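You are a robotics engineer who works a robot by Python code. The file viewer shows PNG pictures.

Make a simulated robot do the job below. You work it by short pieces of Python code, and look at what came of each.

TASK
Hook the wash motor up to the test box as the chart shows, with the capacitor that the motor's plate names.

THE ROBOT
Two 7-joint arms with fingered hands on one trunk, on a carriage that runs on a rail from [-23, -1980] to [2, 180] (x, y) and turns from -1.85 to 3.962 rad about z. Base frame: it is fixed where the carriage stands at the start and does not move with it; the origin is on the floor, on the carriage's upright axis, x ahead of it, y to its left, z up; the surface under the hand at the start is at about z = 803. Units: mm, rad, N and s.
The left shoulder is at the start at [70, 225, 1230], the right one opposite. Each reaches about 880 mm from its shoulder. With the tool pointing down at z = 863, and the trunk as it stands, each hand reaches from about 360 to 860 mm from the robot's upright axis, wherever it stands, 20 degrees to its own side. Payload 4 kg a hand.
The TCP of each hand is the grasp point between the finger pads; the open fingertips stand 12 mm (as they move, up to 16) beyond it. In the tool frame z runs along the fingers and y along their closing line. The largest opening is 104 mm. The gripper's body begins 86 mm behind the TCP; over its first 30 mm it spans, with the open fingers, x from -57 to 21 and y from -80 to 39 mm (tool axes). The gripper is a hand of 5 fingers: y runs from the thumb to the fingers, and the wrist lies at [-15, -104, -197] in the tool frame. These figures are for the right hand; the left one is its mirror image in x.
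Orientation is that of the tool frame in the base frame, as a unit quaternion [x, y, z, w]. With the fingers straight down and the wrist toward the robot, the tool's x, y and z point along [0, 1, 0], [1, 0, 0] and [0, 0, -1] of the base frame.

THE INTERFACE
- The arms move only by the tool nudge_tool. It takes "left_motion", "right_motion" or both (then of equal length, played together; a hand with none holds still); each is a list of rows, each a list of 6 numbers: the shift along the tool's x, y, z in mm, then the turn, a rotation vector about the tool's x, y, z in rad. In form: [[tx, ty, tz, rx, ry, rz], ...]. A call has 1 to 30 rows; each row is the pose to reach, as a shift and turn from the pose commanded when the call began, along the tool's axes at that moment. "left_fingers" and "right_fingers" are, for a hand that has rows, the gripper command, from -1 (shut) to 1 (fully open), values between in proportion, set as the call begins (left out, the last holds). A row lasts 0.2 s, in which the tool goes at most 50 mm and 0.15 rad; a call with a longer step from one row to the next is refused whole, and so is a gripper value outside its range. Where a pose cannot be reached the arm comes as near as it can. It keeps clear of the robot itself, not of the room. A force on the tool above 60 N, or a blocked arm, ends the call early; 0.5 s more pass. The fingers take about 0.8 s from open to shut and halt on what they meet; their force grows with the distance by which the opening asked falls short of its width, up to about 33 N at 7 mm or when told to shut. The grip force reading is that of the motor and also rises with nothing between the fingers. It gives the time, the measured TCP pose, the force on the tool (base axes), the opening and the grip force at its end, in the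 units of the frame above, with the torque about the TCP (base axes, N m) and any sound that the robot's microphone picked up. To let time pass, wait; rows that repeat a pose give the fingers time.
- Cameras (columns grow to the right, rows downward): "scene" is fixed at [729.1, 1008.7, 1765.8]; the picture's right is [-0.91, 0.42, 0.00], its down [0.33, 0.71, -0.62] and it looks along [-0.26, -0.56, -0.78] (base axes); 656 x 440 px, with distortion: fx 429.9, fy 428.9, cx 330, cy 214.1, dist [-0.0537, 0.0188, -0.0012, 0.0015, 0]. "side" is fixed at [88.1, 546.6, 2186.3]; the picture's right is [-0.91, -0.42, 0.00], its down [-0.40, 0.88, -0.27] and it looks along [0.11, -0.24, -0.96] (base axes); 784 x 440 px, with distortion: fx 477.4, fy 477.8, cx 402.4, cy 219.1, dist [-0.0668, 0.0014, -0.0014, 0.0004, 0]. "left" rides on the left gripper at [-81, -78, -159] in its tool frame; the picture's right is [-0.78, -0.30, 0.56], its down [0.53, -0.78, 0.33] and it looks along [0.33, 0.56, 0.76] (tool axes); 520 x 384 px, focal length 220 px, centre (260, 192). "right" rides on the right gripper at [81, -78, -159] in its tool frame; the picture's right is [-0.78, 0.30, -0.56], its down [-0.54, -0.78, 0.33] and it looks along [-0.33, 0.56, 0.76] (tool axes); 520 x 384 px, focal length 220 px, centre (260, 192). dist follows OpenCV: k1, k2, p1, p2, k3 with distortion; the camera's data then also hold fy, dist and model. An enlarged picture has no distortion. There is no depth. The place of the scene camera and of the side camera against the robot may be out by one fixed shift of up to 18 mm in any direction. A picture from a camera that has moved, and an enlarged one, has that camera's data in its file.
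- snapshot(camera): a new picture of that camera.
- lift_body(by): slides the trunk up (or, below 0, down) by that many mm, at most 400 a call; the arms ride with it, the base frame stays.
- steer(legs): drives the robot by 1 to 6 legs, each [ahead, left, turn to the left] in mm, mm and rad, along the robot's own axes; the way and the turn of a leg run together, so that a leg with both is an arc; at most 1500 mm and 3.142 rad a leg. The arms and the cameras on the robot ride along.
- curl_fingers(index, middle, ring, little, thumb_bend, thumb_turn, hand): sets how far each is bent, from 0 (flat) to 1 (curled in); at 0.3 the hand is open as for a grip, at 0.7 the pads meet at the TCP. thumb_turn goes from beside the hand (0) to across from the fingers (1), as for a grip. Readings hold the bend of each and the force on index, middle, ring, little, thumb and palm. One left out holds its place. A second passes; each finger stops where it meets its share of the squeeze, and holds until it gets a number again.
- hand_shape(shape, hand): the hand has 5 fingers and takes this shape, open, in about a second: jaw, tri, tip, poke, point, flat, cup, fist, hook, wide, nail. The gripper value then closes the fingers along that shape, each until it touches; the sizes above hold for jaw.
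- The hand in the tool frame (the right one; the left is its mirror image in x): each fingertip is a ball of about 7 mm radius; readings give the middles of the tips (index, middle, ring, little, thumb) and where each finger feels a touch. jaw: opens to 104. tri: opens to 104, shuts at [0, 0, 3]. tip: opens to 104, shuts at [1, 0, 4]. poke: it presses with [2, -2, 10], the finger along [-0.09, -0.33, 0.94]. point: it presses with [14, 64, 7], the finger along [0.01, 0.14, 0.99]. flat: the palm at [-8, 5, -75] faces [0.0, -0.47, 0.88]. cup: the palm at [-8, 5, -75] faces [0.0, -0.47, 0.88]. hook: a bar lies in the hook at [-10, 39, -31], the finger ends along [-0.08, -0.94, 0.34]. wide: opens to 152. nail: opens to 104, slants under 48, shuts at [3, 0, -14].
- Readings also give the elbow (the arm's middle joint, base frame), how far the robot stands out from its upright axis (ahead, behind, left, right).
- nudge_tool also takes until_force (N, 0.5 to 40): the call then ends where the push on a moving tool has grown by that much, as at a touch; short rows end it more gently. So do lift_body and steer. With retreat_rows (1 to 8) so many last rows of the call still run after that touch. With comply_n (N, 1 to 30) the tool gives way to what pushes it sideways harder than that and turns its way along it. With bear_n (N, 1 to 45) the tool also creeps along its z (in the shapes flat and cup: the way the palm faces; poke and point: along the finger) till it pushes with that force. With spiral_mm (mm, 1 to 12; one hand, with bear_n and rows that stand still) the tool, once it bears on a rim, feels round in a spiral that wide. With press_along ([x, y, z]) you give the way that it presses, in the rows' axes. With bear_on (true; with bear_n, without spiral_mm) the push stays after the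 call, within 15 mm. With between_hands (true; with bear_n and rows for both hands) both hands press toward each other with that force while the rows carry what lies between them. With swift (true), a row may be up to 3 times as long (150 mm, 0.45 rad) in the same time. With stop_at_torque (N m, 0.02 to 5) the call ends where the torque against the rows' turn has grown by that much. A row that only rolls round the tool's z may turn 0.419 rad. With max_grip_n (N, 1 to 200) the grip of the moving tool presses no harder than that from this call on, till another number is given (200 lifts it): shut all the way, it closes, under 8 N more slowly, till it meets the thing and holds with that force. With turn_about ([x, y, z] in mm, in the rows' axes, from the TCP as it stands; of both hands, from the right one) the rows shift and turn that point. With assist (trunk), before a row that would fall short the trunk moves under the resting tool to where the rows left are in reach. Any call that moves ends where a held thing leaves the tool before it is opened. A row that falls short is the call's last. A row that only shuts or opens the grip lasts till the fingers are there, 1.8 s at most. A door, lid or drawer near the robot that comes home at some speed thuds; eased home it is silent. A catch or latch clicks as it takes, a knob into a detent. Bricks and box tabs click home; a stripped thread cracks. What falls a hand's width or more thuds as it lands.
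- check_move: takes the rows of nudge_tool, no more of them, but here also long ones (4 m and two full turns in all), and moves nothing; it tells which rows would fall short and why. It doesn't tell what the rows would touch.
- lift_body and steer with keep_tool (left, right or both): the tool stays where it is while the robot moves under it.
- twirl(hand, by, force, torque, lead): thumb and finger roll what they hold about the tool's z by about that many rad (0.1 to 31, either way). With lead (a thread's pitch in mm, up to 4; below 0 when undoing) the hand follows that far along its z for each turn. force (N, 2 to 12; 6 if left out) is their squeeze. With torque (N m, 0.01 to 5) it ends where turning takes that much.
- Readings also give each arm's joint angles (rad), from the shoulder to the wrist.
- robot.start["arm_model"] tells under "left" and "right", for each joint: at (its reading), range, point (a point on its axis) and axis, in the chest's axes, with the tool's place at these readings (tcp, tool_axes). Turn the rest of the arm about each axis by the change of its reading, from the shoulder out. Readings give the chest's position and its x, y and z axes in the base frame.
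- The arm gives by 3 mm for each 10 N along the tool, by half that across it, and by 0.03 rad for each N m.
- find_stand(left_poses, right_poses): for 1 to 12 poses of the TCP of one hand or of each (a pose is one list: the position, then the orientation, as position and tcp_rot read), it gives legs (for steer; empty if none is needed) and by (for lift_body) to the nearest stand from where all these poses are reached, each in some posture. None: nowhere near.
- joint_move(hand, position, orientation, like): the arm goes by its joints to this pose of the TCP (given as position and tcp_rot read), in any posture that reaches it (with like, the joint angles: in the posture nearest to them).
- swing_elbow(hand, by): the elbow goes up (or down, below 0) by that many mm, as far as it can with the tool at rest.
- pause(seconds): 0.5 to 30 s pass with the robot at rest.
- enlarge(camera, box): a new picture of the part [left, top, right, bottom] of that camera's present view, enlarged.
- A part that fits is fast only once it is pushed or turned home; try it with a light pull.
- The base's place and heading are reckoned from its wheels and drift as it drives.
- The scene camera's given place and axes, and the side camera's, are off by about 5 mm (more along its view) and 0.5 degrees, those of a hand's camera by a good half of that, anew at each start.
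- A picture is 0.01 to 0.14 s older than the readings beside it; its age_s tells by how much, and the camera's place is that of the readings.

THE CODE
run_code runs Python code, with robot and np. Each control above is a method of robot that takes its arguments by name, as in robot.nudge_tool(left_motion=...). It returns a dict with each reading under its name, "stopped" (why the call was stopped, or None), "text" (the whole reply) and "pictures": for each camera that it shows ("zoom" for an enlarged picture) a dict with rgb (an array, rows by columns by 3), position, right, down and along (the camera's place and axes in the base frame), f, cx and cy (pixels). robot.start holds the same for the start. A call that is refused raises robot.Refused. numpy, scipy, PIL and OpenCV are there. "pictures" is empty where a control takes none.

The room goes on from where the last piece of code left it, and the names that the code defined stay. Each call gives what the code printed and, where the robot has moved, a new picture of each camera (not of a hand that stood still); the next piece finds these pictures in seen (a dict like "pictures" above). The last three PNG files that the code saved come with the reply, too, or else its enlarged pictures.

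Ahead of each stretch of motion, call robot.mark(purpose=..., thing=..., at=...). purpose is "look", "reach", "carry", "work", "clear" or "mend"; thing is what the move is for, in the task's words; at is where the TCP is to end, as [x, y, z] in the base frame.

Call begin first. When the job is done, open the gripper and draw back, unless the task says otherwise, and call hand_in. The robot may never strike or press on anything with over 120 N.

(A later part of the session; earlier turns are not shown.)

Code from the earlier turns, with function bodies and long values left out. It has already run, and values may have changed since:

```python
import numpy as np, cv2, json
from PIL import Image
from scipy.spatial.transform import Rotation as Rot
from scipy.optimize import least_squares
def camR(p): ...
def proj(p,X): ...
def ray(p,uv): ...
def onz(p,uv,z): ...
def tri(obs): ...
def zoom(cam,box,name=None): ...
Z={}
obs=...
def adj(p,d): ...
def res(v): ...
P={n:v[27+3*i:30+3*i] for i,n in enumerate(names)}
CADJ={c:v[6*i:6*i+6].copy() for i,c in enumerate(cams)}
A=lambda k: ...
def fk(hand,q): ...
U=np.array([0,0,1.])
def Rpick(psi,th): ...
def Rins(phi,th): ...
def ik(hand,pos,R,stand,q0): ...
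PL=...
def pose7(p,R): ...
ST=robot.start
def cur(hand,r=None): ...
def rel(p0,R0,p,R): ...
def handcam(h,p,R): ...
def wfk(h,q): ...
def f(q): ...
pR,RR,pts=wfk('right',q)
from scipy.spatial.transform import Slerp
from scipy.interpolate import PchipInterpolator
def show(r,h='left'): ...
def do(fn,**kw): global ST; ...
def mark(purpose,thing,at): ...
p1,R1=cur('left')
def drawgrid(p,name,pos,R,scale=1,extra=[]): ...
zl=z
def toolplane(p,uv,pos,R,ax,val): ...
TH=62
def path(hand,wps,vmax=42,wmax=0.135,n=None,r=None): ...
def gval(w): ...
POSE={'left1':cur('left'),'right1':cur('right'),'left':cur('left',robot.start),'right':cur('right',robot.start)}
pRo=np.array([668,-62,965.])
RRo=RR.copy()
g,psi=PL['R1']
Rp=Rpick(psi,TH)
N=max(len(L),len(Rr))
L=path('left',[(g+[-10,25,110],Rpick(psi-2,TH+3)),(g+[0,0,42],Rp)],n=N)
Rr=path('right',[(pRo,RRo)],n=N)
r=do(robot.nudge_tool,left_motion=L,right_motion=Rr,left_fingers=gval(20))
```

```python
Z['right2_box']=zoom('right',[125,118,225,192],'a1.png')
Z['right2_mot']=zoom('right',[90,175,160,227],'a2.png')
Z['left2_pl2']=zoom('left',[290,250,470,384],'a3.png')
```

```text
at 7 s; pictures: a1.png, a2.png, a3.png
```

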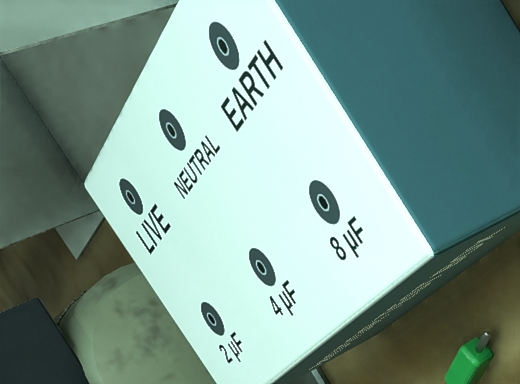

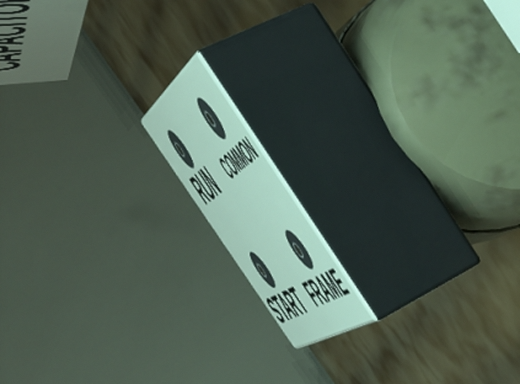

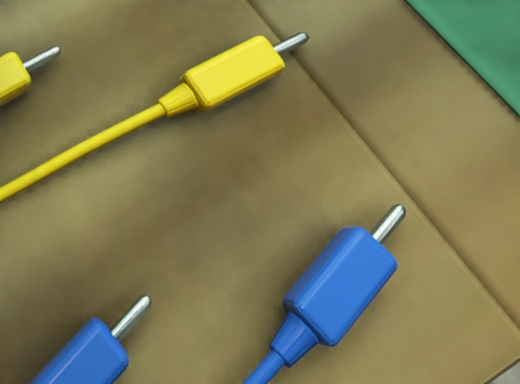

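```python
obs['left2_box']=dict(EARTH=(369.5,71.5),NEUTRAL=(227,127.5),LIVE=(75,186),C8=(429.5,138.5),C4=(270.5,203.5),C2=(99.5,274))
obs['left2_pl']=dict(G1t=(244,33),R1t=(250.5,202.5),Y2t=(287,271),Y2r=(153,342),Y1t=(516,258),Y1r=(382,324))
obs['left2_pl2']=dict(Y2t=(60,49),Y1t=(309,36),Y1r=(162,107),B1t=(403,205.5),B2t=(149,297))
obs['right2_box']=dict(EARTH=(224,46),NEUTRAL=(172.5,129.5),LIVE=(131,196),C8=(324.5,202),C4=(262,267),C2=(212.5,319))
obs['right2_mot']=dict(COMMON=(211.5,118),RUN=(180.5,149),FRAME=(299.5,249),START=(262.5,269.5))
obs['right2_pl']=dict(G1t=(255,25),G2t=(173,58.5),R1t=(287.5,169),Y2t=(315,215.5),Y1t=(439,250),B2t=(362,321.5))
def refine_socket(p,uv,X):
    """centre of the dark disc, by its outline, in the panel's plane"""
    g=p['rgb'].astype(float).mean(2); c=onz(p,uv,X[2])
    from scipy.ndimage import map_coordinates
    ang=np.linspace(0,2*np.pi,48,endpoint=False); rr=np.arange(4.5,10.5,0.1); E=[]
    for a in ang:
        pts=c+np.outer(rr,[np.cos(a),np.sin(a),0]); u=proj(p,pts); val=map_coordinates(g,[u[:,1]-0.5,u[:,0]-0.5],order=1,mode='nearest')
        lo=val[:10].min(); hi=val.max()
        if hi-lo<35: continue
        i=np.argmax(val>(lo+hi)/2)
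        if i>0: E.append(pts[i-1]+(pts[i]-pts[i-1])*((lo+hi)/2-val[i-1])/(val[i]-val[i-1]))
    E=np.array(E)
    s=least_squares(lambda v:np.linalg.norm(E[:,:2]-v[:2],axis=1)-v[2],[c[0],c[1],7.5],loss='cauchy',f_scale=0.15)
    return proj(p,[s.x[0],s.x[1],X[2]])[0],s.x[2]
SOCK=['RUN','COMMON','FRAME','START','LIVE','NEUTRAL','EARTH','C2','C4','C8']
for k,o in obs.items():
    out=[]
    for n in o:
        if n in SOCK:
            u,rad=refine_socket(Z[k],o[n],P[n]); out.append((n,np.round(u-o[n],1).tolist(),round(rad,2)))
            if np.linalg.norm(u-o[n])<2: o[n]=tuple(u)
    if out: print(k,out)
def camtool(p,h,he):
    """camera with its mount error (camera axes) applied"""
    q=dict(p); M=camR(p); q['position']=p['position']+M.T@he[:3]; M2=Rot.from_rotvec(he[3:]).as_matrix()@M
    q['right'],q['down'],q['along']=M2; return q
def BA(verbose=True):
    global P,HE,CADJ,DR,PN
    names=sorted({n for o in obs.values() for n in o}); views=sorted({k.split('_')[0] for k in obs if k[0] in 'lr'})
    def unpack(v):
        return {'side':v[0:6],'scene':v[6:12]},v[12:15],{'left':v[15:21],'right':v[21:27]},v[27:30],{w:v[30+6*i:36+6*i] for i,w in enumerate(views)},v[30+6*len(views):].reshape(-1,3)
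    def res(v):
        fx,sh,he,dr,pn,X=unpack(v); r=[]
        for c in fx: r+=list(fx[c][:3]/4)+list(fx[c][3:]/0.008)
        r+=list(sh/10)
        for c in he: r+=list(he[c][:3]/2.2)+list(he[c][3:]/0.004)
        r+=list(dr/[2,2,0.006])
        for w in pn: r+=list(pn[w][:3]/0.6)+list(pn[w][3:]/0.0012)
        for k,o in obs.items():
            w=k.split('_')[0]
            if w in fx: q=adj(Z[k],fx[w]+np.r_[sh,0,0,0])
            else:
                h=w.rstrip('0123456789'); q=adj(camtool(Z[k],h,he[h]),pn[w])
                if w==h:
                    Rd=Rot.from_euler('z',dr[2]).as_matrix(); q['position']=Rd@q['position']+[dr[0],dr[1],0]
                    for a in('right','down','along'): q[a]=Rd@q[a]
            ns=list(o); e=proj(q,X[[names.index(n) for n in ns]])-np.array([o[n] for n in ns])
            r+=list((e/np.array([[0.4 if n in SOCK else 1.5] for n in ns])).ravel())
        r+=list((X[[names.index(n) for n in SOCK[4:]],2]-X[[names.index(n) for n in SOCK[4:]],2].mean())/0.1)
        r+=list((X[[names.index(n) for n in SOCK[:4]],2]-X[[names.index(n) for n in SOCK[:4]],2].mean())/0.1)
        return np.array(r)
    v0=np.r_[np.zeros(30+6*len(views)),np.concatenate([P[n] for n in names])]
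    s=least_squares(res,v0,x_scale='jac'); fx,sh,HE,DR,PN,X=unpack(s.x)
    sd=np.sqrt(np.diag(np.linalg.inv(s.jac.T@s.jac)))
    P={**P,**{n:X[i] for i,n in enumerate(names)}}; CADJ={c:fx[c]+np.r_[sh,0,0,0] for c in fx}
    if verbose:
        print('cost',2*s.cost,'dof',len(s.fun)-len(s.x)); print('drift',DR[:2],DR[2]); 
        for h in HE: print(h,HE[h][:3],HE[h][3:]*57.3)
        print('he sd',sd[15:18],sd[21:24])
        for w in PN: print(w,PN[w][:3],PN[w][3:]*57.3)
        for i,n in enumerate(names): print(n,P[n],sd[30+6*len(views)+3*i:][:3])
BA()
```

```text
side_box [('EARTH', [0.3, 0.2], np.float64(7.58)), ('NEUTRAL', [0.5, 0.1], np.float64(7.61)), ('LIVE', [0.4, 0.4], np.float64(7.62)), ('C8', [0.5, 0.2], np.float64(7.53)), ('C4', [0.3, -0.1], np.float64(7.56)), ('C2', [0.4, 0.5], np.float64(7.56))]
scene_box [('EARTH', [0.6, 0.7], np.float64(7.38)), ('NEUTRAL', [0.2, 0.1], np.float64(7.44)), ('LIVE', [0.5, 0.4], np.float64(7.45)), ('C8', [0.0, 0.3], np.float64(7.33)), ('C4', [0.2, 0.4], np.float64(7.39)), ('C2', [0.8, 0.7], np.float64(7.42))]
right_box [('EARTH', [0.2, 0.4], np.float64(7.49)), ('NEUTRAL', [0.6, 0.8], np.float64(7.55)), ('LIVE', [0.3, 0.5], np.float64(7.55)), ('C8', [0.6, 0.3], np.float64(7.46)), ('C4', [1.2, 0.4], np.float64(7.53)), ('C2', [0.4, 0.7], np.float64(7.51))]
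left_box [('EARTH', [0.4, 0.5], np.float64(7.44)), ('NEUTRAL', [0.2, 0.2], np.float64(7.48)), ('LIVE', [0.2, 0.7], np.float64(7.47)), ('C8', [0.3, 0.6], np.float64(7.42)), ('C4', [-0.3, 0.5], np.float64(7.46)), ('C2', [-0.2, 0.5], np.float64(7.45))]
side_mot [('COMMON', [0.3, 0.1], np.float64(7.57)), ('RUN', [0.1, 0.4], np.float64(7.56)), ('FRAME', [0.1, 0.4], np.float64(7.53)), ('START', [0.5, 0.3], np.float64(7.52))]
scene_mot [('COMMON', [0.2, 0.4], np.float64(7.44)), ('RUN', [0.4, 0.6], np.float64(7.44)), ('FRAME', [0.4, 0.3], np.float64(7.38)), ('START', [0.6, 0.5], np.float64(7.39))]
right_mot [('COMMON', [0.6, 0.7], np.float64(7.53)), ('FRAME', [-0.0, 1.5], np.float64(7.49))]
left_mot [('COMMON', [0.3, 0.6], np.float64(7.5)), ('RUN', [-0.2, 0.1], np.float64(7.48)), ('FRAME', [-0.5, 0.6], np.float64(7.47)), ('START', [-0.1, 0.6], np.float64(7.45))]
left1_box [('EARTH', [-0.1, 0.4], np.float64(7.44)), ('NEUTRAL', [0.4, 0.4], np.float64(7.45)), ('LIVE', [-0.1, 0.8], np.float64(7.42)), ('C8', [-0.2, 0.5], np.float64(7.43)), ('C4', [0.0, 0.2], np.float64(7.46)), ('C2', [0.3, 0.2], np.float64(7.44))]
right1_box [('EARTH', [0.5, 0.8], np.float64(7.55)), ('C8', [0.4, 1.6], np.float64(7.51))]
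left2_box [('EARTH', [-0.1, 1.0], np.float64(7.56)), ('NEUTRAL', [0.2, 0.2], np.float64(7.59)), ('LIVE', [0.0, 0.8], np.float64(7.59)), ('C8', [-0.3, 0.7], np.float64(7.56)), ('C4', [0.2, 0.6], np.float64(7.6)), ('C2', [0.1, 0.2], np.float64(7.58))]
right2_box [('EARTH', [0.0, 0.1], np.float64(7.49)), ('NEUTRAL', [-0.2, 0.6], np.float64(7.53)), ('LIVE', [0.3, 0.8], np.float64(7.49)), ('C8', [-0.1, 0.5], np.float64(7.44)), ('C4', [0.2, 0.2], np.float64(7.46)), ('C2', [0.1, -0.1], np.float64(7.46))]
right2_mot [('COMMON', [-0.1, 0.6], np.float64(7.49)), ('RUN', [0.3, 0.3], np.float64(7.47)), ('FRAME', [-0.2, 0.7], np.float64(7.44)), ('START', [0.0, 0.5], np.float64(7.42))]
cost 52.825164809986184 dof 250
drift [-0.7  -0.84] -0.00044330464223030013
left [-0.63 -0.67  1.46] [ 0.11 -0.08 -0.01]
right [-1.37 -0.32 -1.85] [ 0.16 -0.1  -0.14]
he sd [1.29 1.01 1.19] [0.89 1.28 0.96]
left [ 0.46 -0.31 -0.14] [-0.04  0.01  0.05]
left1 [ 0.07 -0.08  0.4 ] [-0.   -0.04 -0.02]
left2 [-0.39  0.29 -0.46] [ 0.03  0.02 -0.04]
right [-0.52  0.24  0.31] [ 0.07  0.04 -0.03]
right1 [ 0.19 -0.35 -0.08] [-0.03 -0.01 -0.02]
right2 [ 0.21  0.19 -0.05] [-0.03 -0.03  0.04]
B1r [528.99 152.34 806.8 ] [1.31 1.14 1.51]
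B1t [539.39  99.75 806.33] [1.29 1.08 1.39]
B2r [542.29 226.27 807.06] [1.33 1.21 1.43]
B2t [552.97 174.07 806.5 ] [1.3  1.11 1.25]
C2 [790.01 242.83 880.34] [1.41 1.15 0.95]
C4 [789.37 179.87 880.34] [1.4  1.05 0.95]
C8 [788.72 117.01 880.35] [1.38 0.95 0.95]
COMMON [835.45 382.54 935.32] [1.51 1.42 0.91]
EARTH [845.84 116.39 880.34] [1.45 0.96 0.95]
FRAME [785.8  387.64 935.32] [1.47 1.42 0.91]
G1r [704.66 166.7  807.28] [1.4  1.11 1.4 ]
G1t [719.36 116.1  807.01] [1.37 1.02 1.21]
G2r [712.51 241.84 807.34] [1.41 1.2  1.34]
G2t [727.34 191.08 806.84] [1.4  1.12 1.23]
LIVE [847.1  242.25 880.34] [1.47 1.16 0.95]
NEUTRAL [846.47 179.28 880.34] [1.46 1.05 0.95]
R1r [656.53 208.73 807.92] [1.36 1.15 1.36]
R1t [648.02 156.34 806.55] [1.33 1.06 1.24]
R2r [671.51 272.37 807.58] [1.39 1.25 1.32]
R2t [677.09 219.42 807.05] [1.38 1.17 1.36]
RUN [841.58 442.2  935.31] [1.55 1.54 0.92]
START [791.94 447.3  935.32] [1.51 1.54 0.92]
Y1r [589.71 140.81 807.48] [1.3  1.09 1.46]
Y1t [586.02  87.82 807.23] [1.29 1.01 1.22]
Y2r [620.15 212.04 808.22] [1.33 1.14 1.35]
Y2t [619.68 158.47 806.33] [1.3  1.06 1.24]
at 7 s; pictures: none, as the robot has not moved
```

```python
def C(p,cam,view=None):
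    if cam in CADJ: return adj(p,CADJ[cam])
    q=camtool(p,cam,HE[cam]); return adj(q,PN[view]) if view else q
def tcp_from_cam(p,h='left',R=None):
    R=cur(h)[1] if R is None else R
    return p['position']-R@np.array([-81,-78,-159.] if h=='left' else [81,-78,-159.])
def circ(im,q,X,rad,col):
    u=proj(q,X)[0]-0.5; d=(X-q['position'])@camR(q)[2]; cv2.circle(im,(int(u[0]*16),int(u[1]*16)),int(16*rad*q['f']/d),col,1,cv2.LINE_AA,4)
p2,R2=cur('left')
print('read',p2,'from cam',tcp_from_cam(Z['left2_pl']),'cmd',g+[0,0,42])
pf,Rf,_=fk('left',ST['left_joint angles']); Rc=np.array(ST['chest axes']).T; print('fk',Rc@pf+ST['chest position'])
zl=zoom('left',[235,195,305,285]); zr=zoom('right',[198,198,252,245])
tc=tcp_from_cam(zl)
for z,cam,view,nm in [(zl,'left','left2','a1.png'),(zr,'right','right2','a2.png')]:
    q=C(z,cam,view); im=np.ascontiguousarray(z['rgb']).copy()
    for i in (0,4): circ(im,q,tc+R2@np.array(ST['left_fingertips'][i]),7,(255,255,0))
    Image.fromarray(im).save(nm)
```

```text
read [656.8 187.6 847.5] from cam [654.52 185.22 849.2 ] cmd [654.43 186.34 847.67]
fk [654.99 186.02 847.61]
at 7 s; pictures: a1.png, a2.png
```

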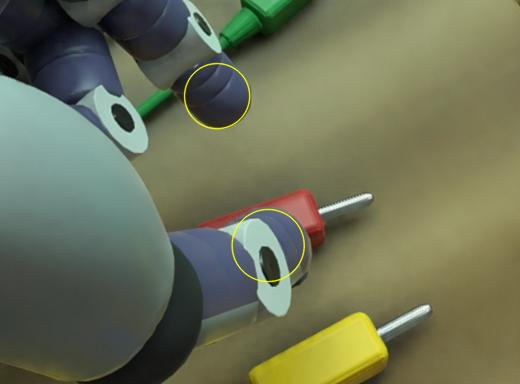

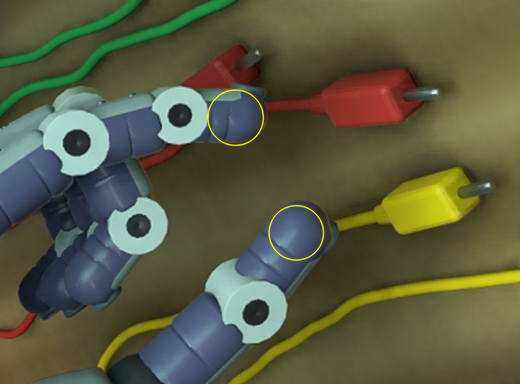

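```python
CMD=[np.array([654.6,185.5,848.0]),Rp.copy()]
def rowsto(poses): return [rel(CMD[0],CMD[1],p,R) for p,R in poses]
def meas():
    """mean of the three noisy pose readings"""
    p,R=cur('left'); pf,Rf,_=fk('left',ST['left_joint angles']); Rc=np.array(ST['chest axes']).T
    out=[p,Rc@pf+ST['chest position']]
    pic=ST.get('pictures',{}).get('left')
    if pic is not None: out.append(tcp_from_cam(pic))
    return np.array(out)
def plugpose(t,rr):
    d=(t-rr)[:2]; d=d/np.linalg.norm(d); return t[:2]-29.5*d, np.degrees(np.arctan2(d[1],d[0]))
gxy,psi=plugpose(P['R1t'],P['R1r']); Rp=Rpick(psi,TH); print(gxy,psi)
MID=np.array([0.3,-0.65,3.4])
tgt=np.r_[gxy,809.3]-Rp@MID+Rp[:,1]*0.4; print(tgt)
poses=[(tgt+[0,0,h],Rp) for h in [30,21,13,8,5,3.5,2.5,1.7,1,0.3,-0.4,-1.1,-1.8,-2.5,-3.2,-4]]
mark('reach','red lead plug',tgt)
r=do(robot.nudge_tool,left_motion=rowsto(poses),until_force=2)
print(meas()); print(r['left_fingertips'])
zl=zoom('left',[225,185,315,285],'a1.png'); zr=zoom('right',[212,190,266,237],'a2.png')
```

```text
[652.75 185.46] -99.22213210619188
[654.   186.61 812.44]
t 10.9 stopped: stopped in row 13 (left hand): the force on the tool changed by as much as was asked; the commanded pose now lies on the row's line, as far along as the tool got
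  pos [654.5, 187.6, 813.1] F [-0.9, -0.5, 0.6] T [0.0, -0.01, 0.02] w 18.5 grip 0.0 ff [0.0, 0.0, 0.1, 0.0, 0.2, 0.0]
  q [0.253, 1.007, -0.278, 1.637, 1.225, -0.852, 0.44] elbow [280.3, 446.6, 974.8] chest [-0.7, -1.3, 1149.8]
   left joints allow a turn about the tool's z of : [2.094, -3.142]
   stopped in row 13 (left hand) : the force on the tool changed by as much as was asked; the commanded pose now lies on the row's line, as far along as the tool got
[[654.5  187.6  813.1 ]
 [654.22 186.82 812.96]]
[[0.3, 16.6, 3.6], [8.9, -3.7, -46.6], [25.1, -6.5, -55.1], [36.8, -8.3, -63.0], [0.4, -17.9, 3.1]]
at 11 s; pictures: scene, left, side, a1.png, a2.png
```

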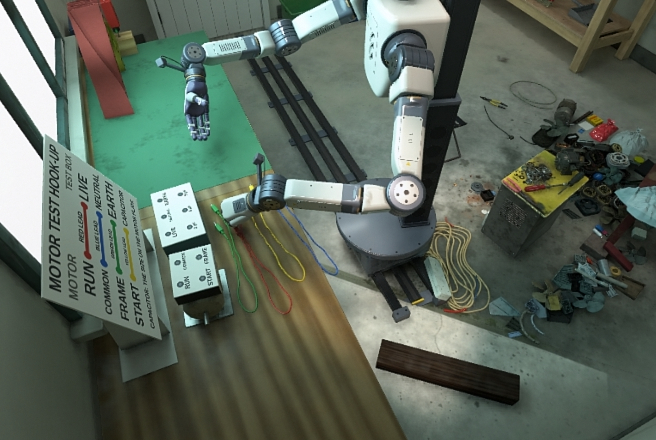

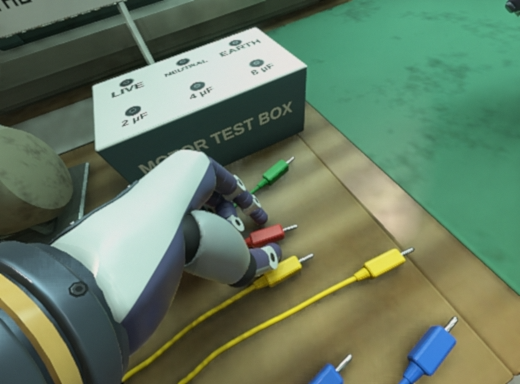

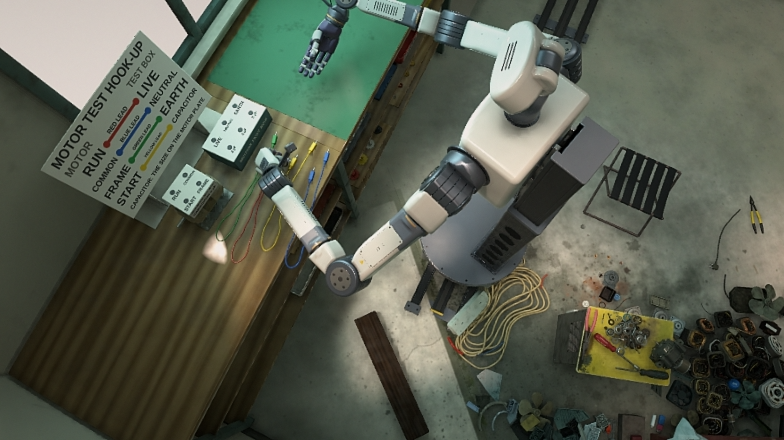

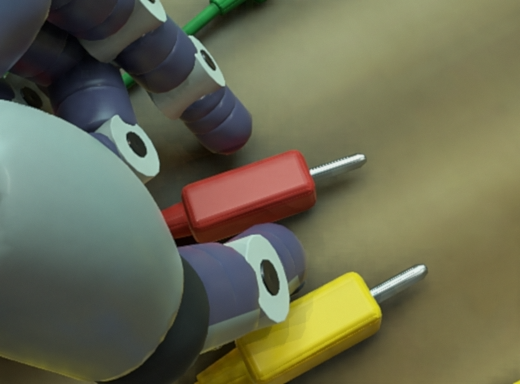

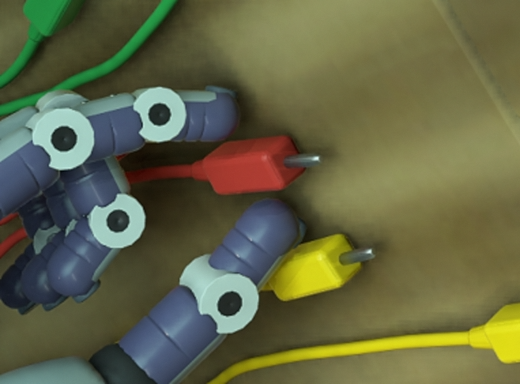

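```python
def pnp_pose(p,cam,pts,uvs,sig=0.5):
    q0=C(p,cam)
    s=least_squares(lambda d:np.r_[((proj(adj(q0,d),pts)-uvs)/sig).ravel(),d[:3]/1.2,d[3:]/0.0015],np.zeros(6))
    return s.x,2*s.cost
def autosock(p,cam,ns):
    q=C(p,cam); o={}
    for n in ns:
        u=proj(q,P[n])[0]
        if 15<u[0]<p['rgb'].shape[1]-15 and 12<u[1]<p['rgb'].shape[0]-12:
            try:
                u1,rad=refine_socket(q,u,P[n]); u1,rad=refine_socket(q,u1,P[n])
                if abs(rad-7.5)<0.3: o[n]=tuple(u1)
            except Exception as e: pass
    return o
Z['left3_box']=zoom('left',[110,25,280,151]); obs['left3_box']=autosock(Z['left3_box'],'left',SOCK[4:]); print(obs['left3_box'].keys())
Z['left3_pl']=zl; obs['left3_pl']=dict(R1t=(366,157.5),Y2t=(427,268))
d,c=pnp_pose(Z['left3_box'],'left',np.array([P[n] for n in obs['left3_box']]),np.array(list(obs['left3_box'].values()))); print(d,c)
q=adj(C(zl,'left'),d); print(proj(q,[P['R1t'],P['Y2t'],P['Y2r']]))
print('tcp by camera',tcp_from_cam(zl)+d[:3])
q=C(zr,'right','right2'); print(proj(q,[P['R1t'],P['Y2t']]))
tc=tcp_from_cam(zl)+d[:3]; im=np.ascontiguousarray(zr['rgb']).copy()
for i in (0,4): circ(im,q,tc+Rp@np.array(ST['left_fingertips'][i]),7.5,(255,255,0))
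for n in('R1','Y2'):
    t,rr=P[n+'t'],P[n+'r']; dd=(rr-t)/np.linalg.norm(rr-t); s_=np.cross(U,dd)
    for a in (14,29):
        pts=proj(q,[t+dd*a+s_*i*5.5+U*j*5.5 for i,j in[(1,1),(1,-1),(-1,-1),(-1,1)]])-0.5
        cv2.polylines(im,[(pts*16).astype(np.int32)],True,(0,255,255),1,cv2.LINE_AA,4)
Image.fromarray(im).save('a1.png')
```

```text
dict_keys(['LIVE', 'NEUTRAL', 'EARTH', 'C2', 'C4', 'C8'])
[-0.15  0.13 -0.05 -0.    0.    0.  ] 0.34928809963475804
[[365.2  157.27]
 [426.89 267.46]
 [202.89 387.83]]
tcp by camera [653.07 186.74 813.74]
[[323.76 162.23]
 [377.09 254.34]]
at 11 s; pictures: a1.png
```

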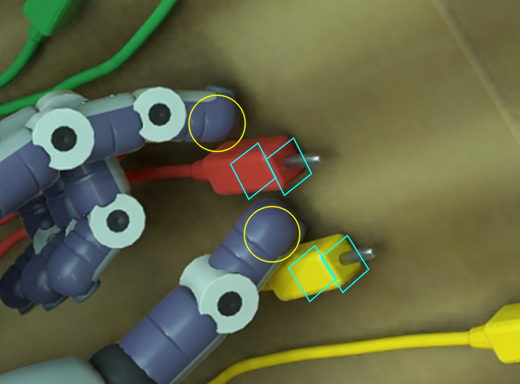

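```python
CMD=[np.array([654.0,186.6,812.8]),Rp.copy()]
mark('reach','red lead plug',CMD[0])
r=do(robot.nudge_tool,left_motion=[[0,0,0,0,0,0]],left_fingers=-1,max_grip_n=25)
print(r['text'])
zl=zoom('left',[225,185,315,285],'a1.png'); zr=zoom('right',[212,190,266,237],'a2.png')
```

```text
t 12.2 stopped: None
  pos [654.6, 187.5, 812.8] F [0.3, 0.3, 0.0] T [-0.01, -0.02, 0.01] w 5.6 grip 25.6 ff [22.7, 0.0, 0.0, 0.0, 22.7, 0.1]
  q [0.251, 1.005, -0.278, 1.637, 1.223, -0.852, 0.44] elbow [280.3, 446.6, 974.8] chest [-0.6, -1.3, 1149.8]
   left joints allow a turn about the tool's z of : [2.094, -3.142]
time_s: 12.2
left_position: [654.6, 187.5, 812.8]
left_tcp_rot: [0.738, 0.63, -0.182, 0.159]
left_ft_force: [0.3, 0.3, 0.0]
left_mean force: [0.27, 0.08, 0.1]
left_wrist_torque: [-0.01, -0.02, 0.01]
left_width: 5.6
left_grip_force: 25.6
left_shape: tip
left_bend: [0.68, 0.97, 0.99, 1.0, 0.65, 1.0]
left_finger forces: [22.7, 0.0, 0.0, 0.0, 22.7, 0.1]
left_fingertips: [[-0.9, 8.2, 4.3], [8.7, -4.2, -52.9], [25.3, -7.5, -61.0], [35.9, -6.9, -67.6], [0.7, -12.4, 2.0]]
left_touch: [[-0.7, 5.0, 3.7], -, -, -, [-0.8, -7.4, 1.7]]
left_joint angles: [0.251, 1.005, -0.278, 1.637, 1.223, -0.852, 0.44]
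left_elbow: [280.3, 446.6, 974.8]
right_position: [667.6, -62.5, 966.2]
right_tcp_rot: [-0.684, -0.188, -0.131, 0.693]
right_ft_force: [-0.3, -0.4, 0.5]
right_mean force: [-0.02, 0.02, -0.18]
right_wrist_torque: [0.0, -0.02, -0.01]
right_width: 103.6
right_grip_force: 0.1
right_shape: jaw
right_bend: [0.3, 0.3, 0.3, 0.3, 0.3, 0.97]
right_finger forces: [0.0, 0.0, 0.1, 0.0, 0.1, 0.0]
right_fingertips: [[5.7, 58.2, 3.6], [-11.0, 59.8, 4.2], [-28.7, 59.3, -0.7], [-43.8, 57.1, -18.7], [0.2, -59.2, 1.9]]
right_joint angles: [1.143, -0.026, -0.712, 0.719, 1.552, -1.312, 1.377]
right_elbow: [308.1, -306.4, 1024.1]
left joints allow a turn about the tool's z of: [2.094, -3.142]
trunk travel left (down, up): [-645.0, 295.0]
robot x, y, heading: [4.2, -1.8, -0.294]
stands out: [741.0, 234.0, 582.0, 2146.0]
chest position: [-0.6, -1.3, 1149.8]
chest axes: [[0.9561, -0.2931, 0.0], [0.2931, 0.9561, 0.0], [0.0, 0.0, 1.0]]
at 12 s; pictures: scene, left, side, a1.png, a2.png
```

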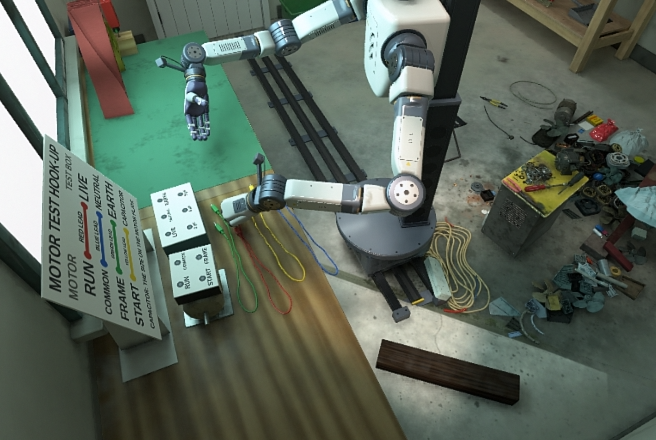

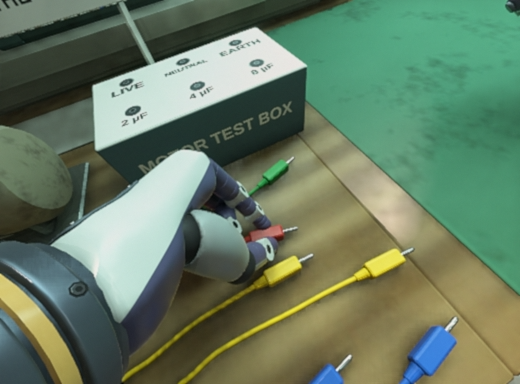

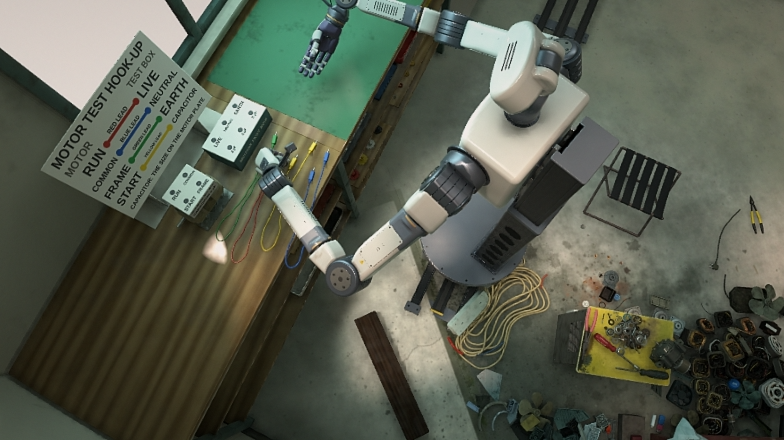

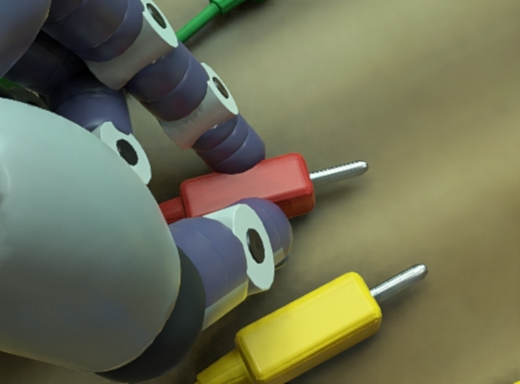

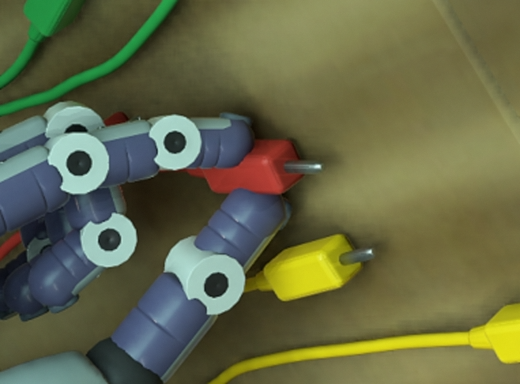

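```python
q=adj(C(zl,'left'),d)
t=onz(q,(368.5,166),807); b=onz(q,(311,178),807); print(t,b,np.linalg.norm(t-b),np.degrees(np.arctan2(*(t-b)[[1,0]])))
e1=onz(q,(190,183),812.5); e2=onz(q,(296,154),812.5); print(np.degrees(np.arctan2(*(e2-e1)[[1,0]])))
tipT=CMD[1].T@(t-CMD[0]); ax=np.array([np.cos(np.radians(-103.5)),np.sin(np.radians(-103.5)),0]); axT=CMD[1].T@ax; print(tipT,axT)
def upright(R,axT):
    a=R@axT; v=np.cross(a,-U); return Rot.from_rotvec(v/np.linalg.norm(v)*np.arctan2(np.linalg.norm(v),-a[2])).as_matrix()@R
def smooth(wps,vmax=42,wmax=0.135,n=None):
    fake={'left_position':CMD[0],'left_tcp_rot':Rot.from_matrix(CMD[1]).as_quat()}
    return path('left',wps,vmax,wmax,n,fake)
def poses_of(rows): return [(CMD[0]+CMD[1]@np.array(w[:3]),CMD[1]@Rot.from_rotvec(w[3:]).as_matrix()) for w in rows]
def slerp(Ra,Rb,t): return Slerp([0,1],Rot.from_matrix([Ra,Rb]))(t).as_matrix()
def carry_rows(sock,phi,tipT,axT,hov=14,top=None):
    Ri=upright(Rins(phi,TH),axT); end=P[sock]+[0,0,hov]-Ri@tipT; p0,R0=CMD
    top=top or end[2]+30
    lift=[(p0+[0,0,h],R0) for h in (5,15)]
    save=list(CMD); CMD[0]=lift[-1][0]
    w=[(p0+[0,0,45],slerp(R0,Ri,0.04)),(np.r_[p0[:2]+(end-p0)[:2]*0.22,top-15],slerp(R0,Ri,0.42)),(np.r_[p0[:2]+(end-p0)[:2]*0.72,top],slerp(R0,Ri,0.88)),(end+[-3,0,14],Ri),(end,Ri)]
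    ps=poses_of(smooth(w)); CMD[0]=save[0]
    return lift+ps
def report(ps,tipT=None):
    for p,R in ps: print(p.round(),'tip',(p+R@tipT).round() if tipT is not None else '','cam',(p+R@[-81,-78,-159]).round(),'wrist',(p+R@[15,-104,-197]).round())
ps=carry_rows('LIVE',5,tipT,axT); report(ps,tipT); rows=rowsto(ps); print(len(rows),robot.check_move(left_motion=rows)['text'])
```

```text
[645.6  156.97 807.  ] [649.56 169.94 807.  ] 13.561429853600949 -106.98528042668393
-103.20425621400729
[-24.29  -3.54  19.48] [-0.88 -0.07  0.47]
[654. 187. 818.] tip [646. 157. 812.] cam [578. 202. 996.] wrist [568. 308. 985.]
[654. 187. 828.] tip [646. 157. 822.] cam [ 578.  202. 1006.] wrist [568. 308. 995.]
[654. 187. 853.] tip [645. 157. 845.] cam [ 571.  199. 1028.] wrist [ 565.  305. 1020.]
[656. 187. 878.] tip [645. 159. 868.] cam [ 559.  192. 1046.] wrist [ 560.  299. 1046.]
[661. 189. 898.] tip [650. 162. 885.] cam [ 550.  189. 1058.] wrist [ 558.  294. 1066.]
[669. 191. 915.] tip [658. 166. 899.] cam [ 544.  187. 1064.] wrist [ 559.  291. 1081.]
[679. 194. 928.] tip [667. 171. 909.] cam [ 541.  188. 1065.] wrist [ 561.  289. 1092.]
[689. 197. 937.] tip [678. 177. 916.] cam [ 539.  191. 1061.] wrist [ 563.  288. 1097.]
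[699. 200. 942.] tip [689. 182. 918.] cam [ 539.  195. 1052.] wrist [ 565.  288. 1097.]
[710. 203. 945.] tip [701. 188. 920.] cam [ 540.  202. 1041.] wrist [ 569.  289. 1095.]
[722. 206. 949.] tip [714. 194. 921.] cam [ 545.  210. 1029.] wrist [ 573.  291. 1092.]
[735. 210. 951.] tip [729. 200. 922.] cam [ 552.  221. 1016.] wrist [ 580.  295. 1088.]
[750. 214. 953.] tip [746. 207. 923.] cam [ 563.  233. 1003.] wrist [ 589.  300. 1082.]
[767. 219. 955.] tip [765. 214. 924.] cam [578. 248. 989.] wrist [ 601.  306. 1076.]
[786. 225. 955.] tip [787. 222. 924.] cam [596. 264. 976.] wrist [ 615.  314. 1068.]
[815. 234. 951.] tip [819. 234. 920.] cam [628. 286. 959.] wrist [ 642.  327. 1056.]
[838. 240. 940.] tip [843. 242. 909.] cam [653. 302. 938.] wrist [ 662.  337. 1038.]
[841. 240. 925.] tip [847. 242. 894.] cam [657. 303. 922.] wrist [ 665.  337. 1023.]
18 every row is in reach
left fingertips at the last pose, as now bent (base frame): [[846.0, 234.0, 923.0], [799.0, 244.0, 958.0], [799.0, 249.0, 975.0], [799.0, 250.0, 988.0], [843.0, 254.0, 924.0]]
at 12 s; pictures: scene, side
```

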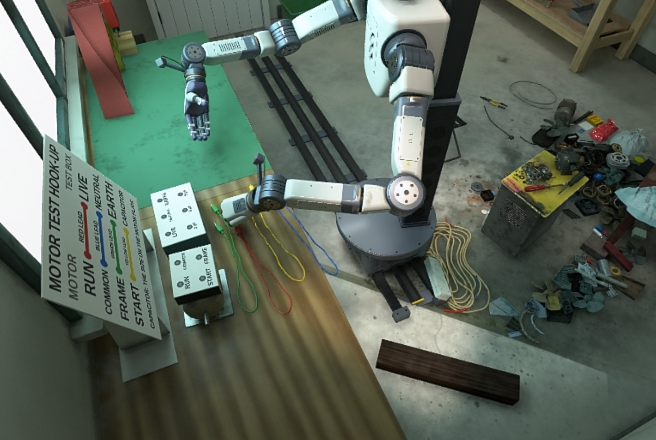

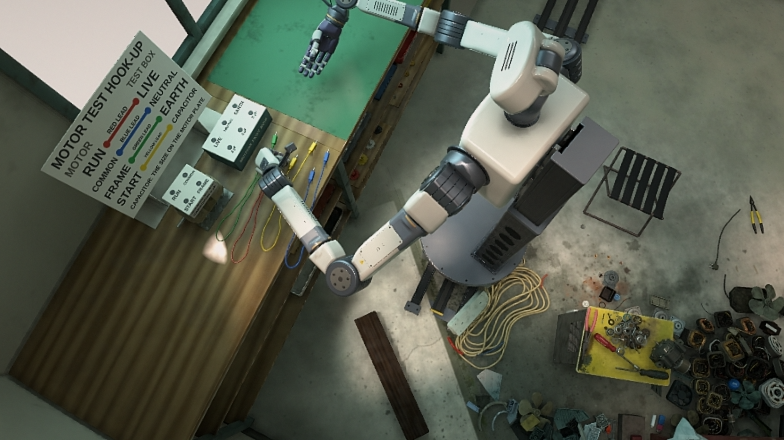

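```python
def go(ps,**kw):
    global CMD
    r=do(robot.nudge_tool,left_motion=rowsto(ps),**kw)
    if r['stopped'] is None: CMD=[np.array(ps[-1][0],float),ps[-1][1].copy()]
    print('  meas',meas().round(1).tolist(),'cmd',CMD[0],'rot err',np.degrees(Rot.from_matrix(cur('left')[1]@CMD[1].T).as_rotvec()),'touch',r.get('left_touch'))
    return r
def zoomat(cam,X,half,name=None):
    p=robot.snapshot(camera=cam)['pictures'][cam]; u=proj(C(p,cam),X)[0]; H,W=p['rgb'].shape[:2]; hx=half*W/H
    x0=np.clip(u[0]-hx,0,W-2*hx); y0=np.clip(u[1]-half,0,H-2*half)
    return zoom(cam,[x0,y0,x0+2*hx,y0+2*half],name)
mark('carry','red lead plug to LIVE',ps[-1][0])
r=go(ps)
zl=zoomat('left',P['LIVE']+[0,0,22],40,'a1.png'); zr=zoomat('right',P['LIVE']+[0,0,28],22,'a2.png'); zs=zoomat('scene',P['LIVE']+[-70,60,0],70,'a3.png')
```

```text
t 16.4 stopped: None
  pos [842.3, 240.9, 926.5] F [-0.8, 1.0, 0.2] T [-0.02, 0.01, -0.01] w 5.6 grip 24.7 ff [22.9, 0.0, 0.0, 0.1, 23.0, 0.1]
  q [0.677, 0.911, -0.426, 1.211, 1.658, -0.595, -1.925] elbow [351.7, 404.1, 993.9] chest [-0.6, -1.3, 1149.9]
   left joints allow a turn about the tool's z of : [3.665, -6.283]
  meas [[842.3, 240.9, 926.5], [840.9, 239.5, 926.5]] cmd [841.44 240.5  925.11] rot err [-0.07 -0.1   0.02] touch [[-0.9, 5.3, 3.9], None, None, None, [-1.2, -6.4, 1.3]]
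at 16 s; pictures: scene, left, side, a1.png, a2.png, a3.png
```

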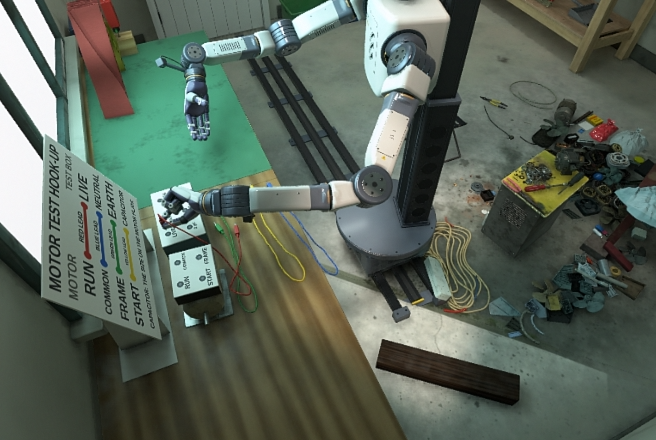

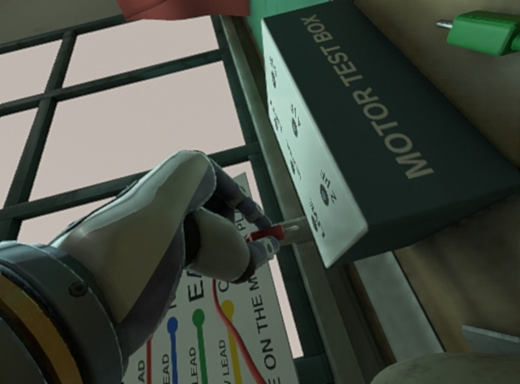

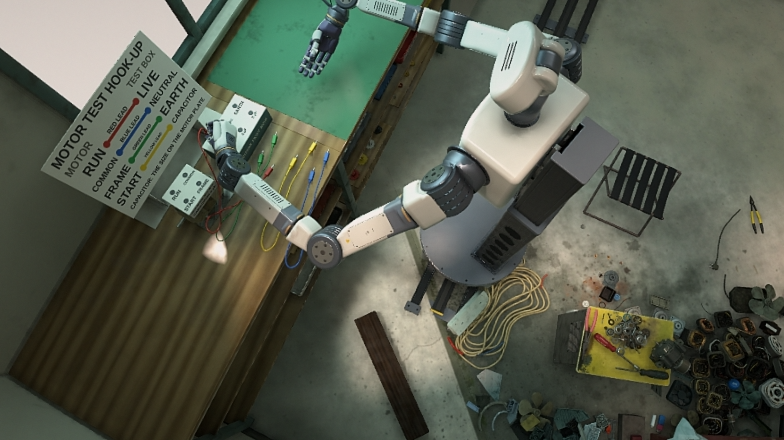

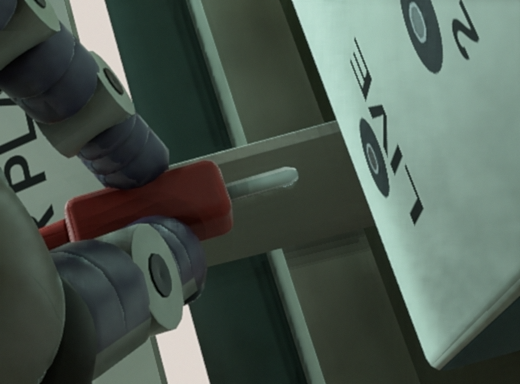

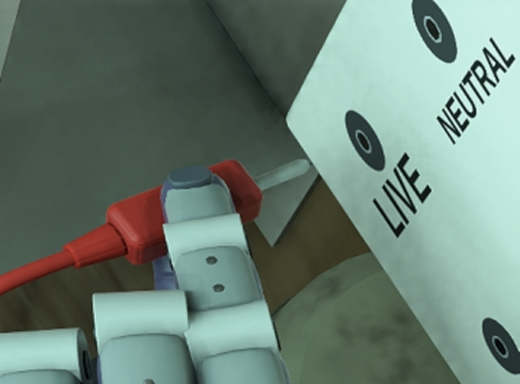

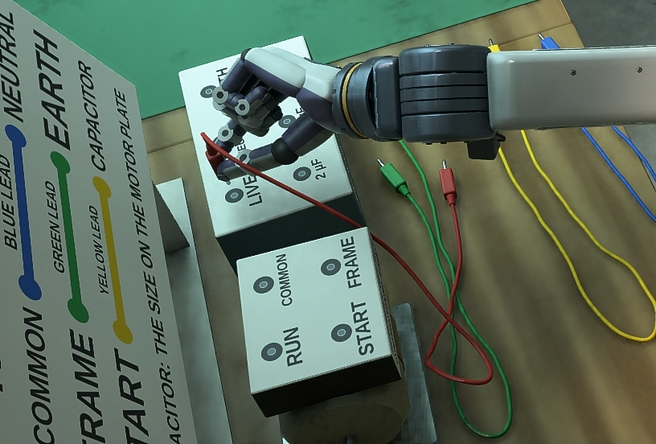

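```python
def anchor(p,cam,X,uv):
    q=C(p,cam); o,d=ray(q,uv); w=X-o; q=dict(q); q['position']=o+(w-d*(w@d)); return q
def sockuv(p,cam,n,guess=None):
    q=C(p,cam); u=proj(q,P[n])[0] if guess is None else np.array(guess,float)
    try:
        u1,rad=refine_socket(q,u,P[n]); u1,rad=refine_socket(q,u1,P[n]); print('  sock',cam,'model',proj(q,P[n])[0],'found',u1,round(rad,2)); return u1
    except Exception as e: print('fail',e); return u
def align(sock,sl,sr,tl,al,tr,ar):
    """sl,sr socket pixels; tl,tr pin tip; al,ar a second point on the plug's axis"""
    ql=anchor(zl,'left',P[sock],sl); qr=anchor(zr,'right',P[sock],sr)
    t,e=tri([(ql,tl),(qr,tr)])
    nl=np.cross(ray(ql,tl)[1],ray(ql,al)[1]); nr=np.cross(ray(qr,tr)[1],ray(qr,ar)[1]); a=np.cross(nl,nr); a/=np.linalg.norm(a); a*=-np.sign(a[2])
    print('tip - socket',t-P[sock],'miss',np.round(e,2),'axis',a,'lean deg',np.degrees(np.arccos(-a[2])))
    print('tip in tool',CMD[1].T@(t-CMD[0]),'axis in tool',CMD[1].T@a)
    return t,a
sl=sockuv(zl,'left','LIVE'); sr=sockuv(zr,'right','LIVE')
t,a=align('LIVE',(373.5,157.5),sr,(298.5,176),(45,237.5),(310,164),(68,256))
Z['left4_box']=zoom('left',[230,50,400,260],'a1.png')
```

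```text
sock left model [373.79 162.46] found [374.07 157.54] 7.46
  sock right model [372.43 143.76] found [365.11 140.96] 7.64
tip - socket [-0.44 -0.28 14.36] miss [0.18 0.18] axis [ 0.    0.03 -1.  ] lean deg 1.5551073512993088
tip in tool [-24.2   -3.28  18.91] axis in tool [-0.88 -0.1   0.47]
at 16 s; pictures: a1.png
```

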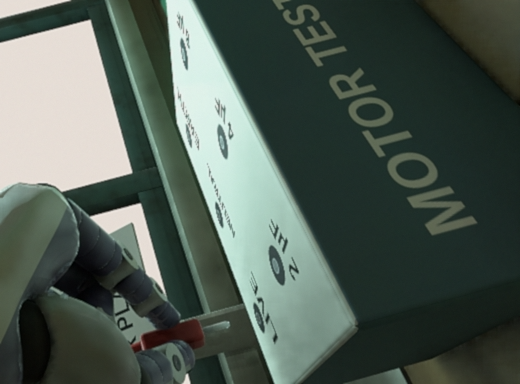

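```python
tipT=CMD[1].T@(t-CMD[0]); axT=CMD[1].T@a; Ri=upright(CMD[1],axT)
def tippose(sock,h): return (P[sock]+[0,0,h]-Ri@tipT,Ri)
mark('work','red lead plug into LIVE',tippose('LIVE',-14)[0])
r=go([tippose('LIVE',h) for h in [10,6,3,1,-1,-3,-5,-7,-9]],until_force=10)
zl=zoomat('left',P['LIVE']+[0,0,14],40,'a1.png'); zr=zoomat('right',P['LIVE']+[0,0,18],22,'a2.png')
```

```text
t 18.8 stopped: None
  pos [842.5, 242.4, 904.5] F [-0.4, 0.4, 2.6] T [0.02, -0.04, 0.04] w 5.6 grip 24.8 ff [23.1, 0.0, 0.0, 0.1, 23.4, 0.0]
  q [0.639, 0.871, -0.384, 1.164, 1.716, -0.59, -2.021] elbow [349.5, 394.9, 979.7] chest [-1.0, -1.4, 1149.8]
   left joints allow a turn about the tool's z of : [3.665, -6.283]
  meas [[842.5, 242.4, 904.5], [841.3, 240.9, 903.5]] cmd [841.97 241.59 901.79] rot err [-0.17 -0.34  0.1 ] touch [[-1.2, 5.0, 4.2], None, None, None, [0.4, -7.0, 1.8]]
at 19 s; pictures: scene, left, side, a1.png, a2.png
```

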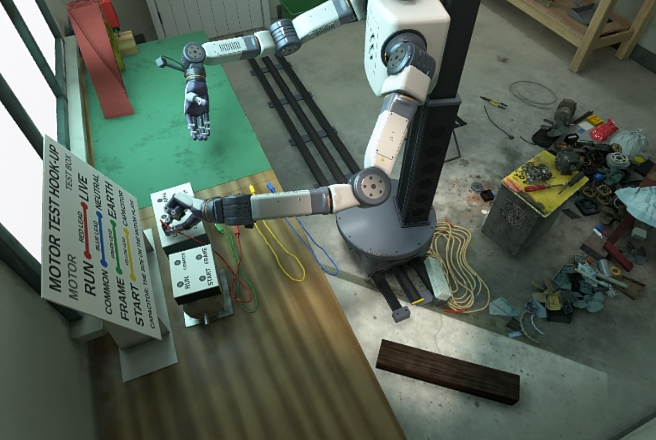

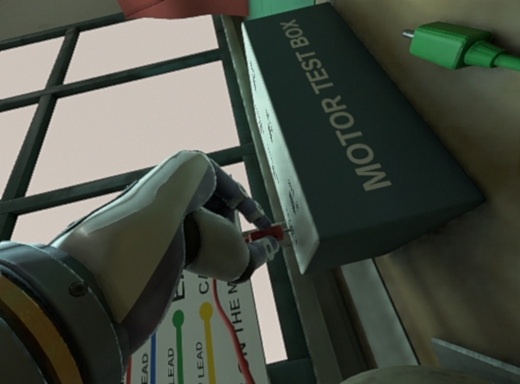

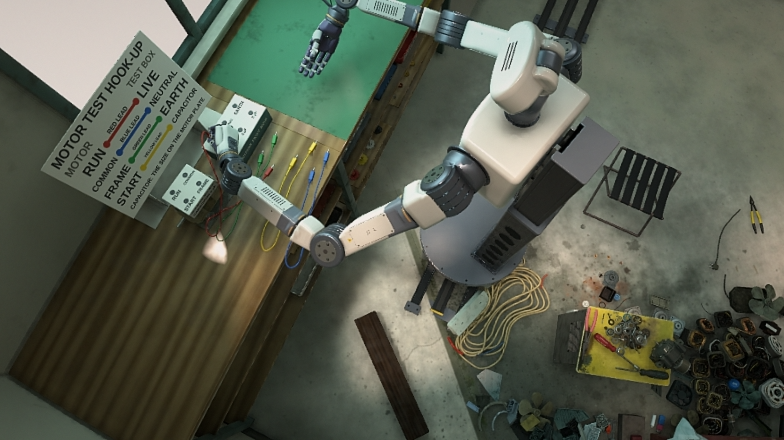

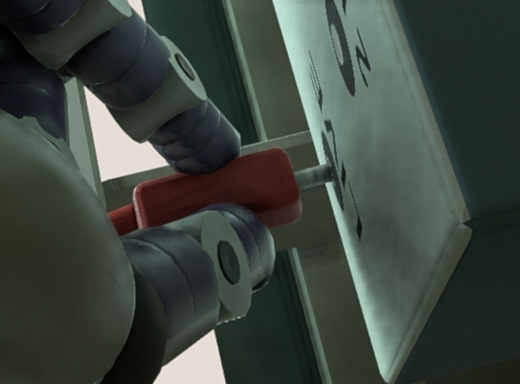

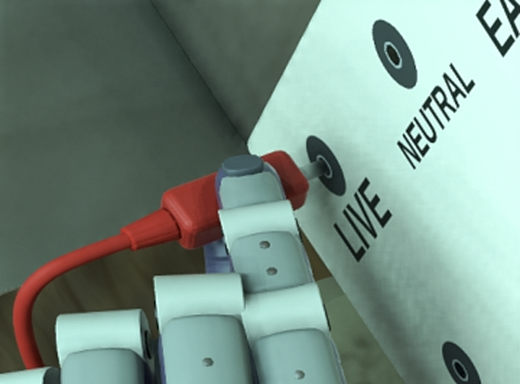

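```python
r=go([tippose('LIVE',h) for h in [-11,-13,-14.5,-15.5,-16.5,-17.5,-18.5,-19.5,-20.5,-21.5]],until_force=10)
print(r['text'][:400])
zl=zoomat('left',P['LIVE']+[0,0,14],40,'a1.png'); zr=zoomat('right',P['LIVE']+[0,0,18],22,'a2.png')
```

```text
t 21.2 stopped: None
  pos [842.6, 242.7, 899.4] F [-2.6, -1.6, 12.6] T [-0.02, -0.01, -0.01] w 5.6 grip 25.3 ff [23.8, 0.1, 0.1, 0.2, 23.4, 0.1]
  q [0.63, 0.853, -0.368, 1.147, 1.728, -0.586, -2.059] elbow [347.5, 393.7, 975.6] chest [-3.3, -0.3, 1150.5]
   left joints allow a turn about the tool's z of : [3.84, -2.094]
  meas [[842.6, 242.7, 899.4], [841.1, 241.8, 899.7]] cmd [841.97 241.59 889.29] rot err [-0.31 -0.85  0.16] touch [[-1.9, 4.7, 3.8], None, None, None, [1.1, -7.4, 1.8]]
time_s: 21.2
left_position: [842.6, 242.7, 899.4]
left_tcp_rot: [0.852, 0.066, 0.52, 0.023]
left_ft_force: [-2.6, -1.6, 12.6]
left_wrist_torque: [-0.02, -0.01, -0.01]
left_width: 5.6
left_grip_force: 25.3
left_shape: tip
left_bend: [0.68, 1.0, 1.0, 1.0, 0.65, 1.0]
left_finger forces: [23.8, 0.1, 0.1, 0.2, 23.4, 0.1]
left_fingertips: [[-1.3, 9.0, 3.9], [9.0, -2.6, -59.6], [24.6, -5.0, -64.8], [37.7
at 21 s; pictures: scene, left, side, a1.png, a2.png
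```

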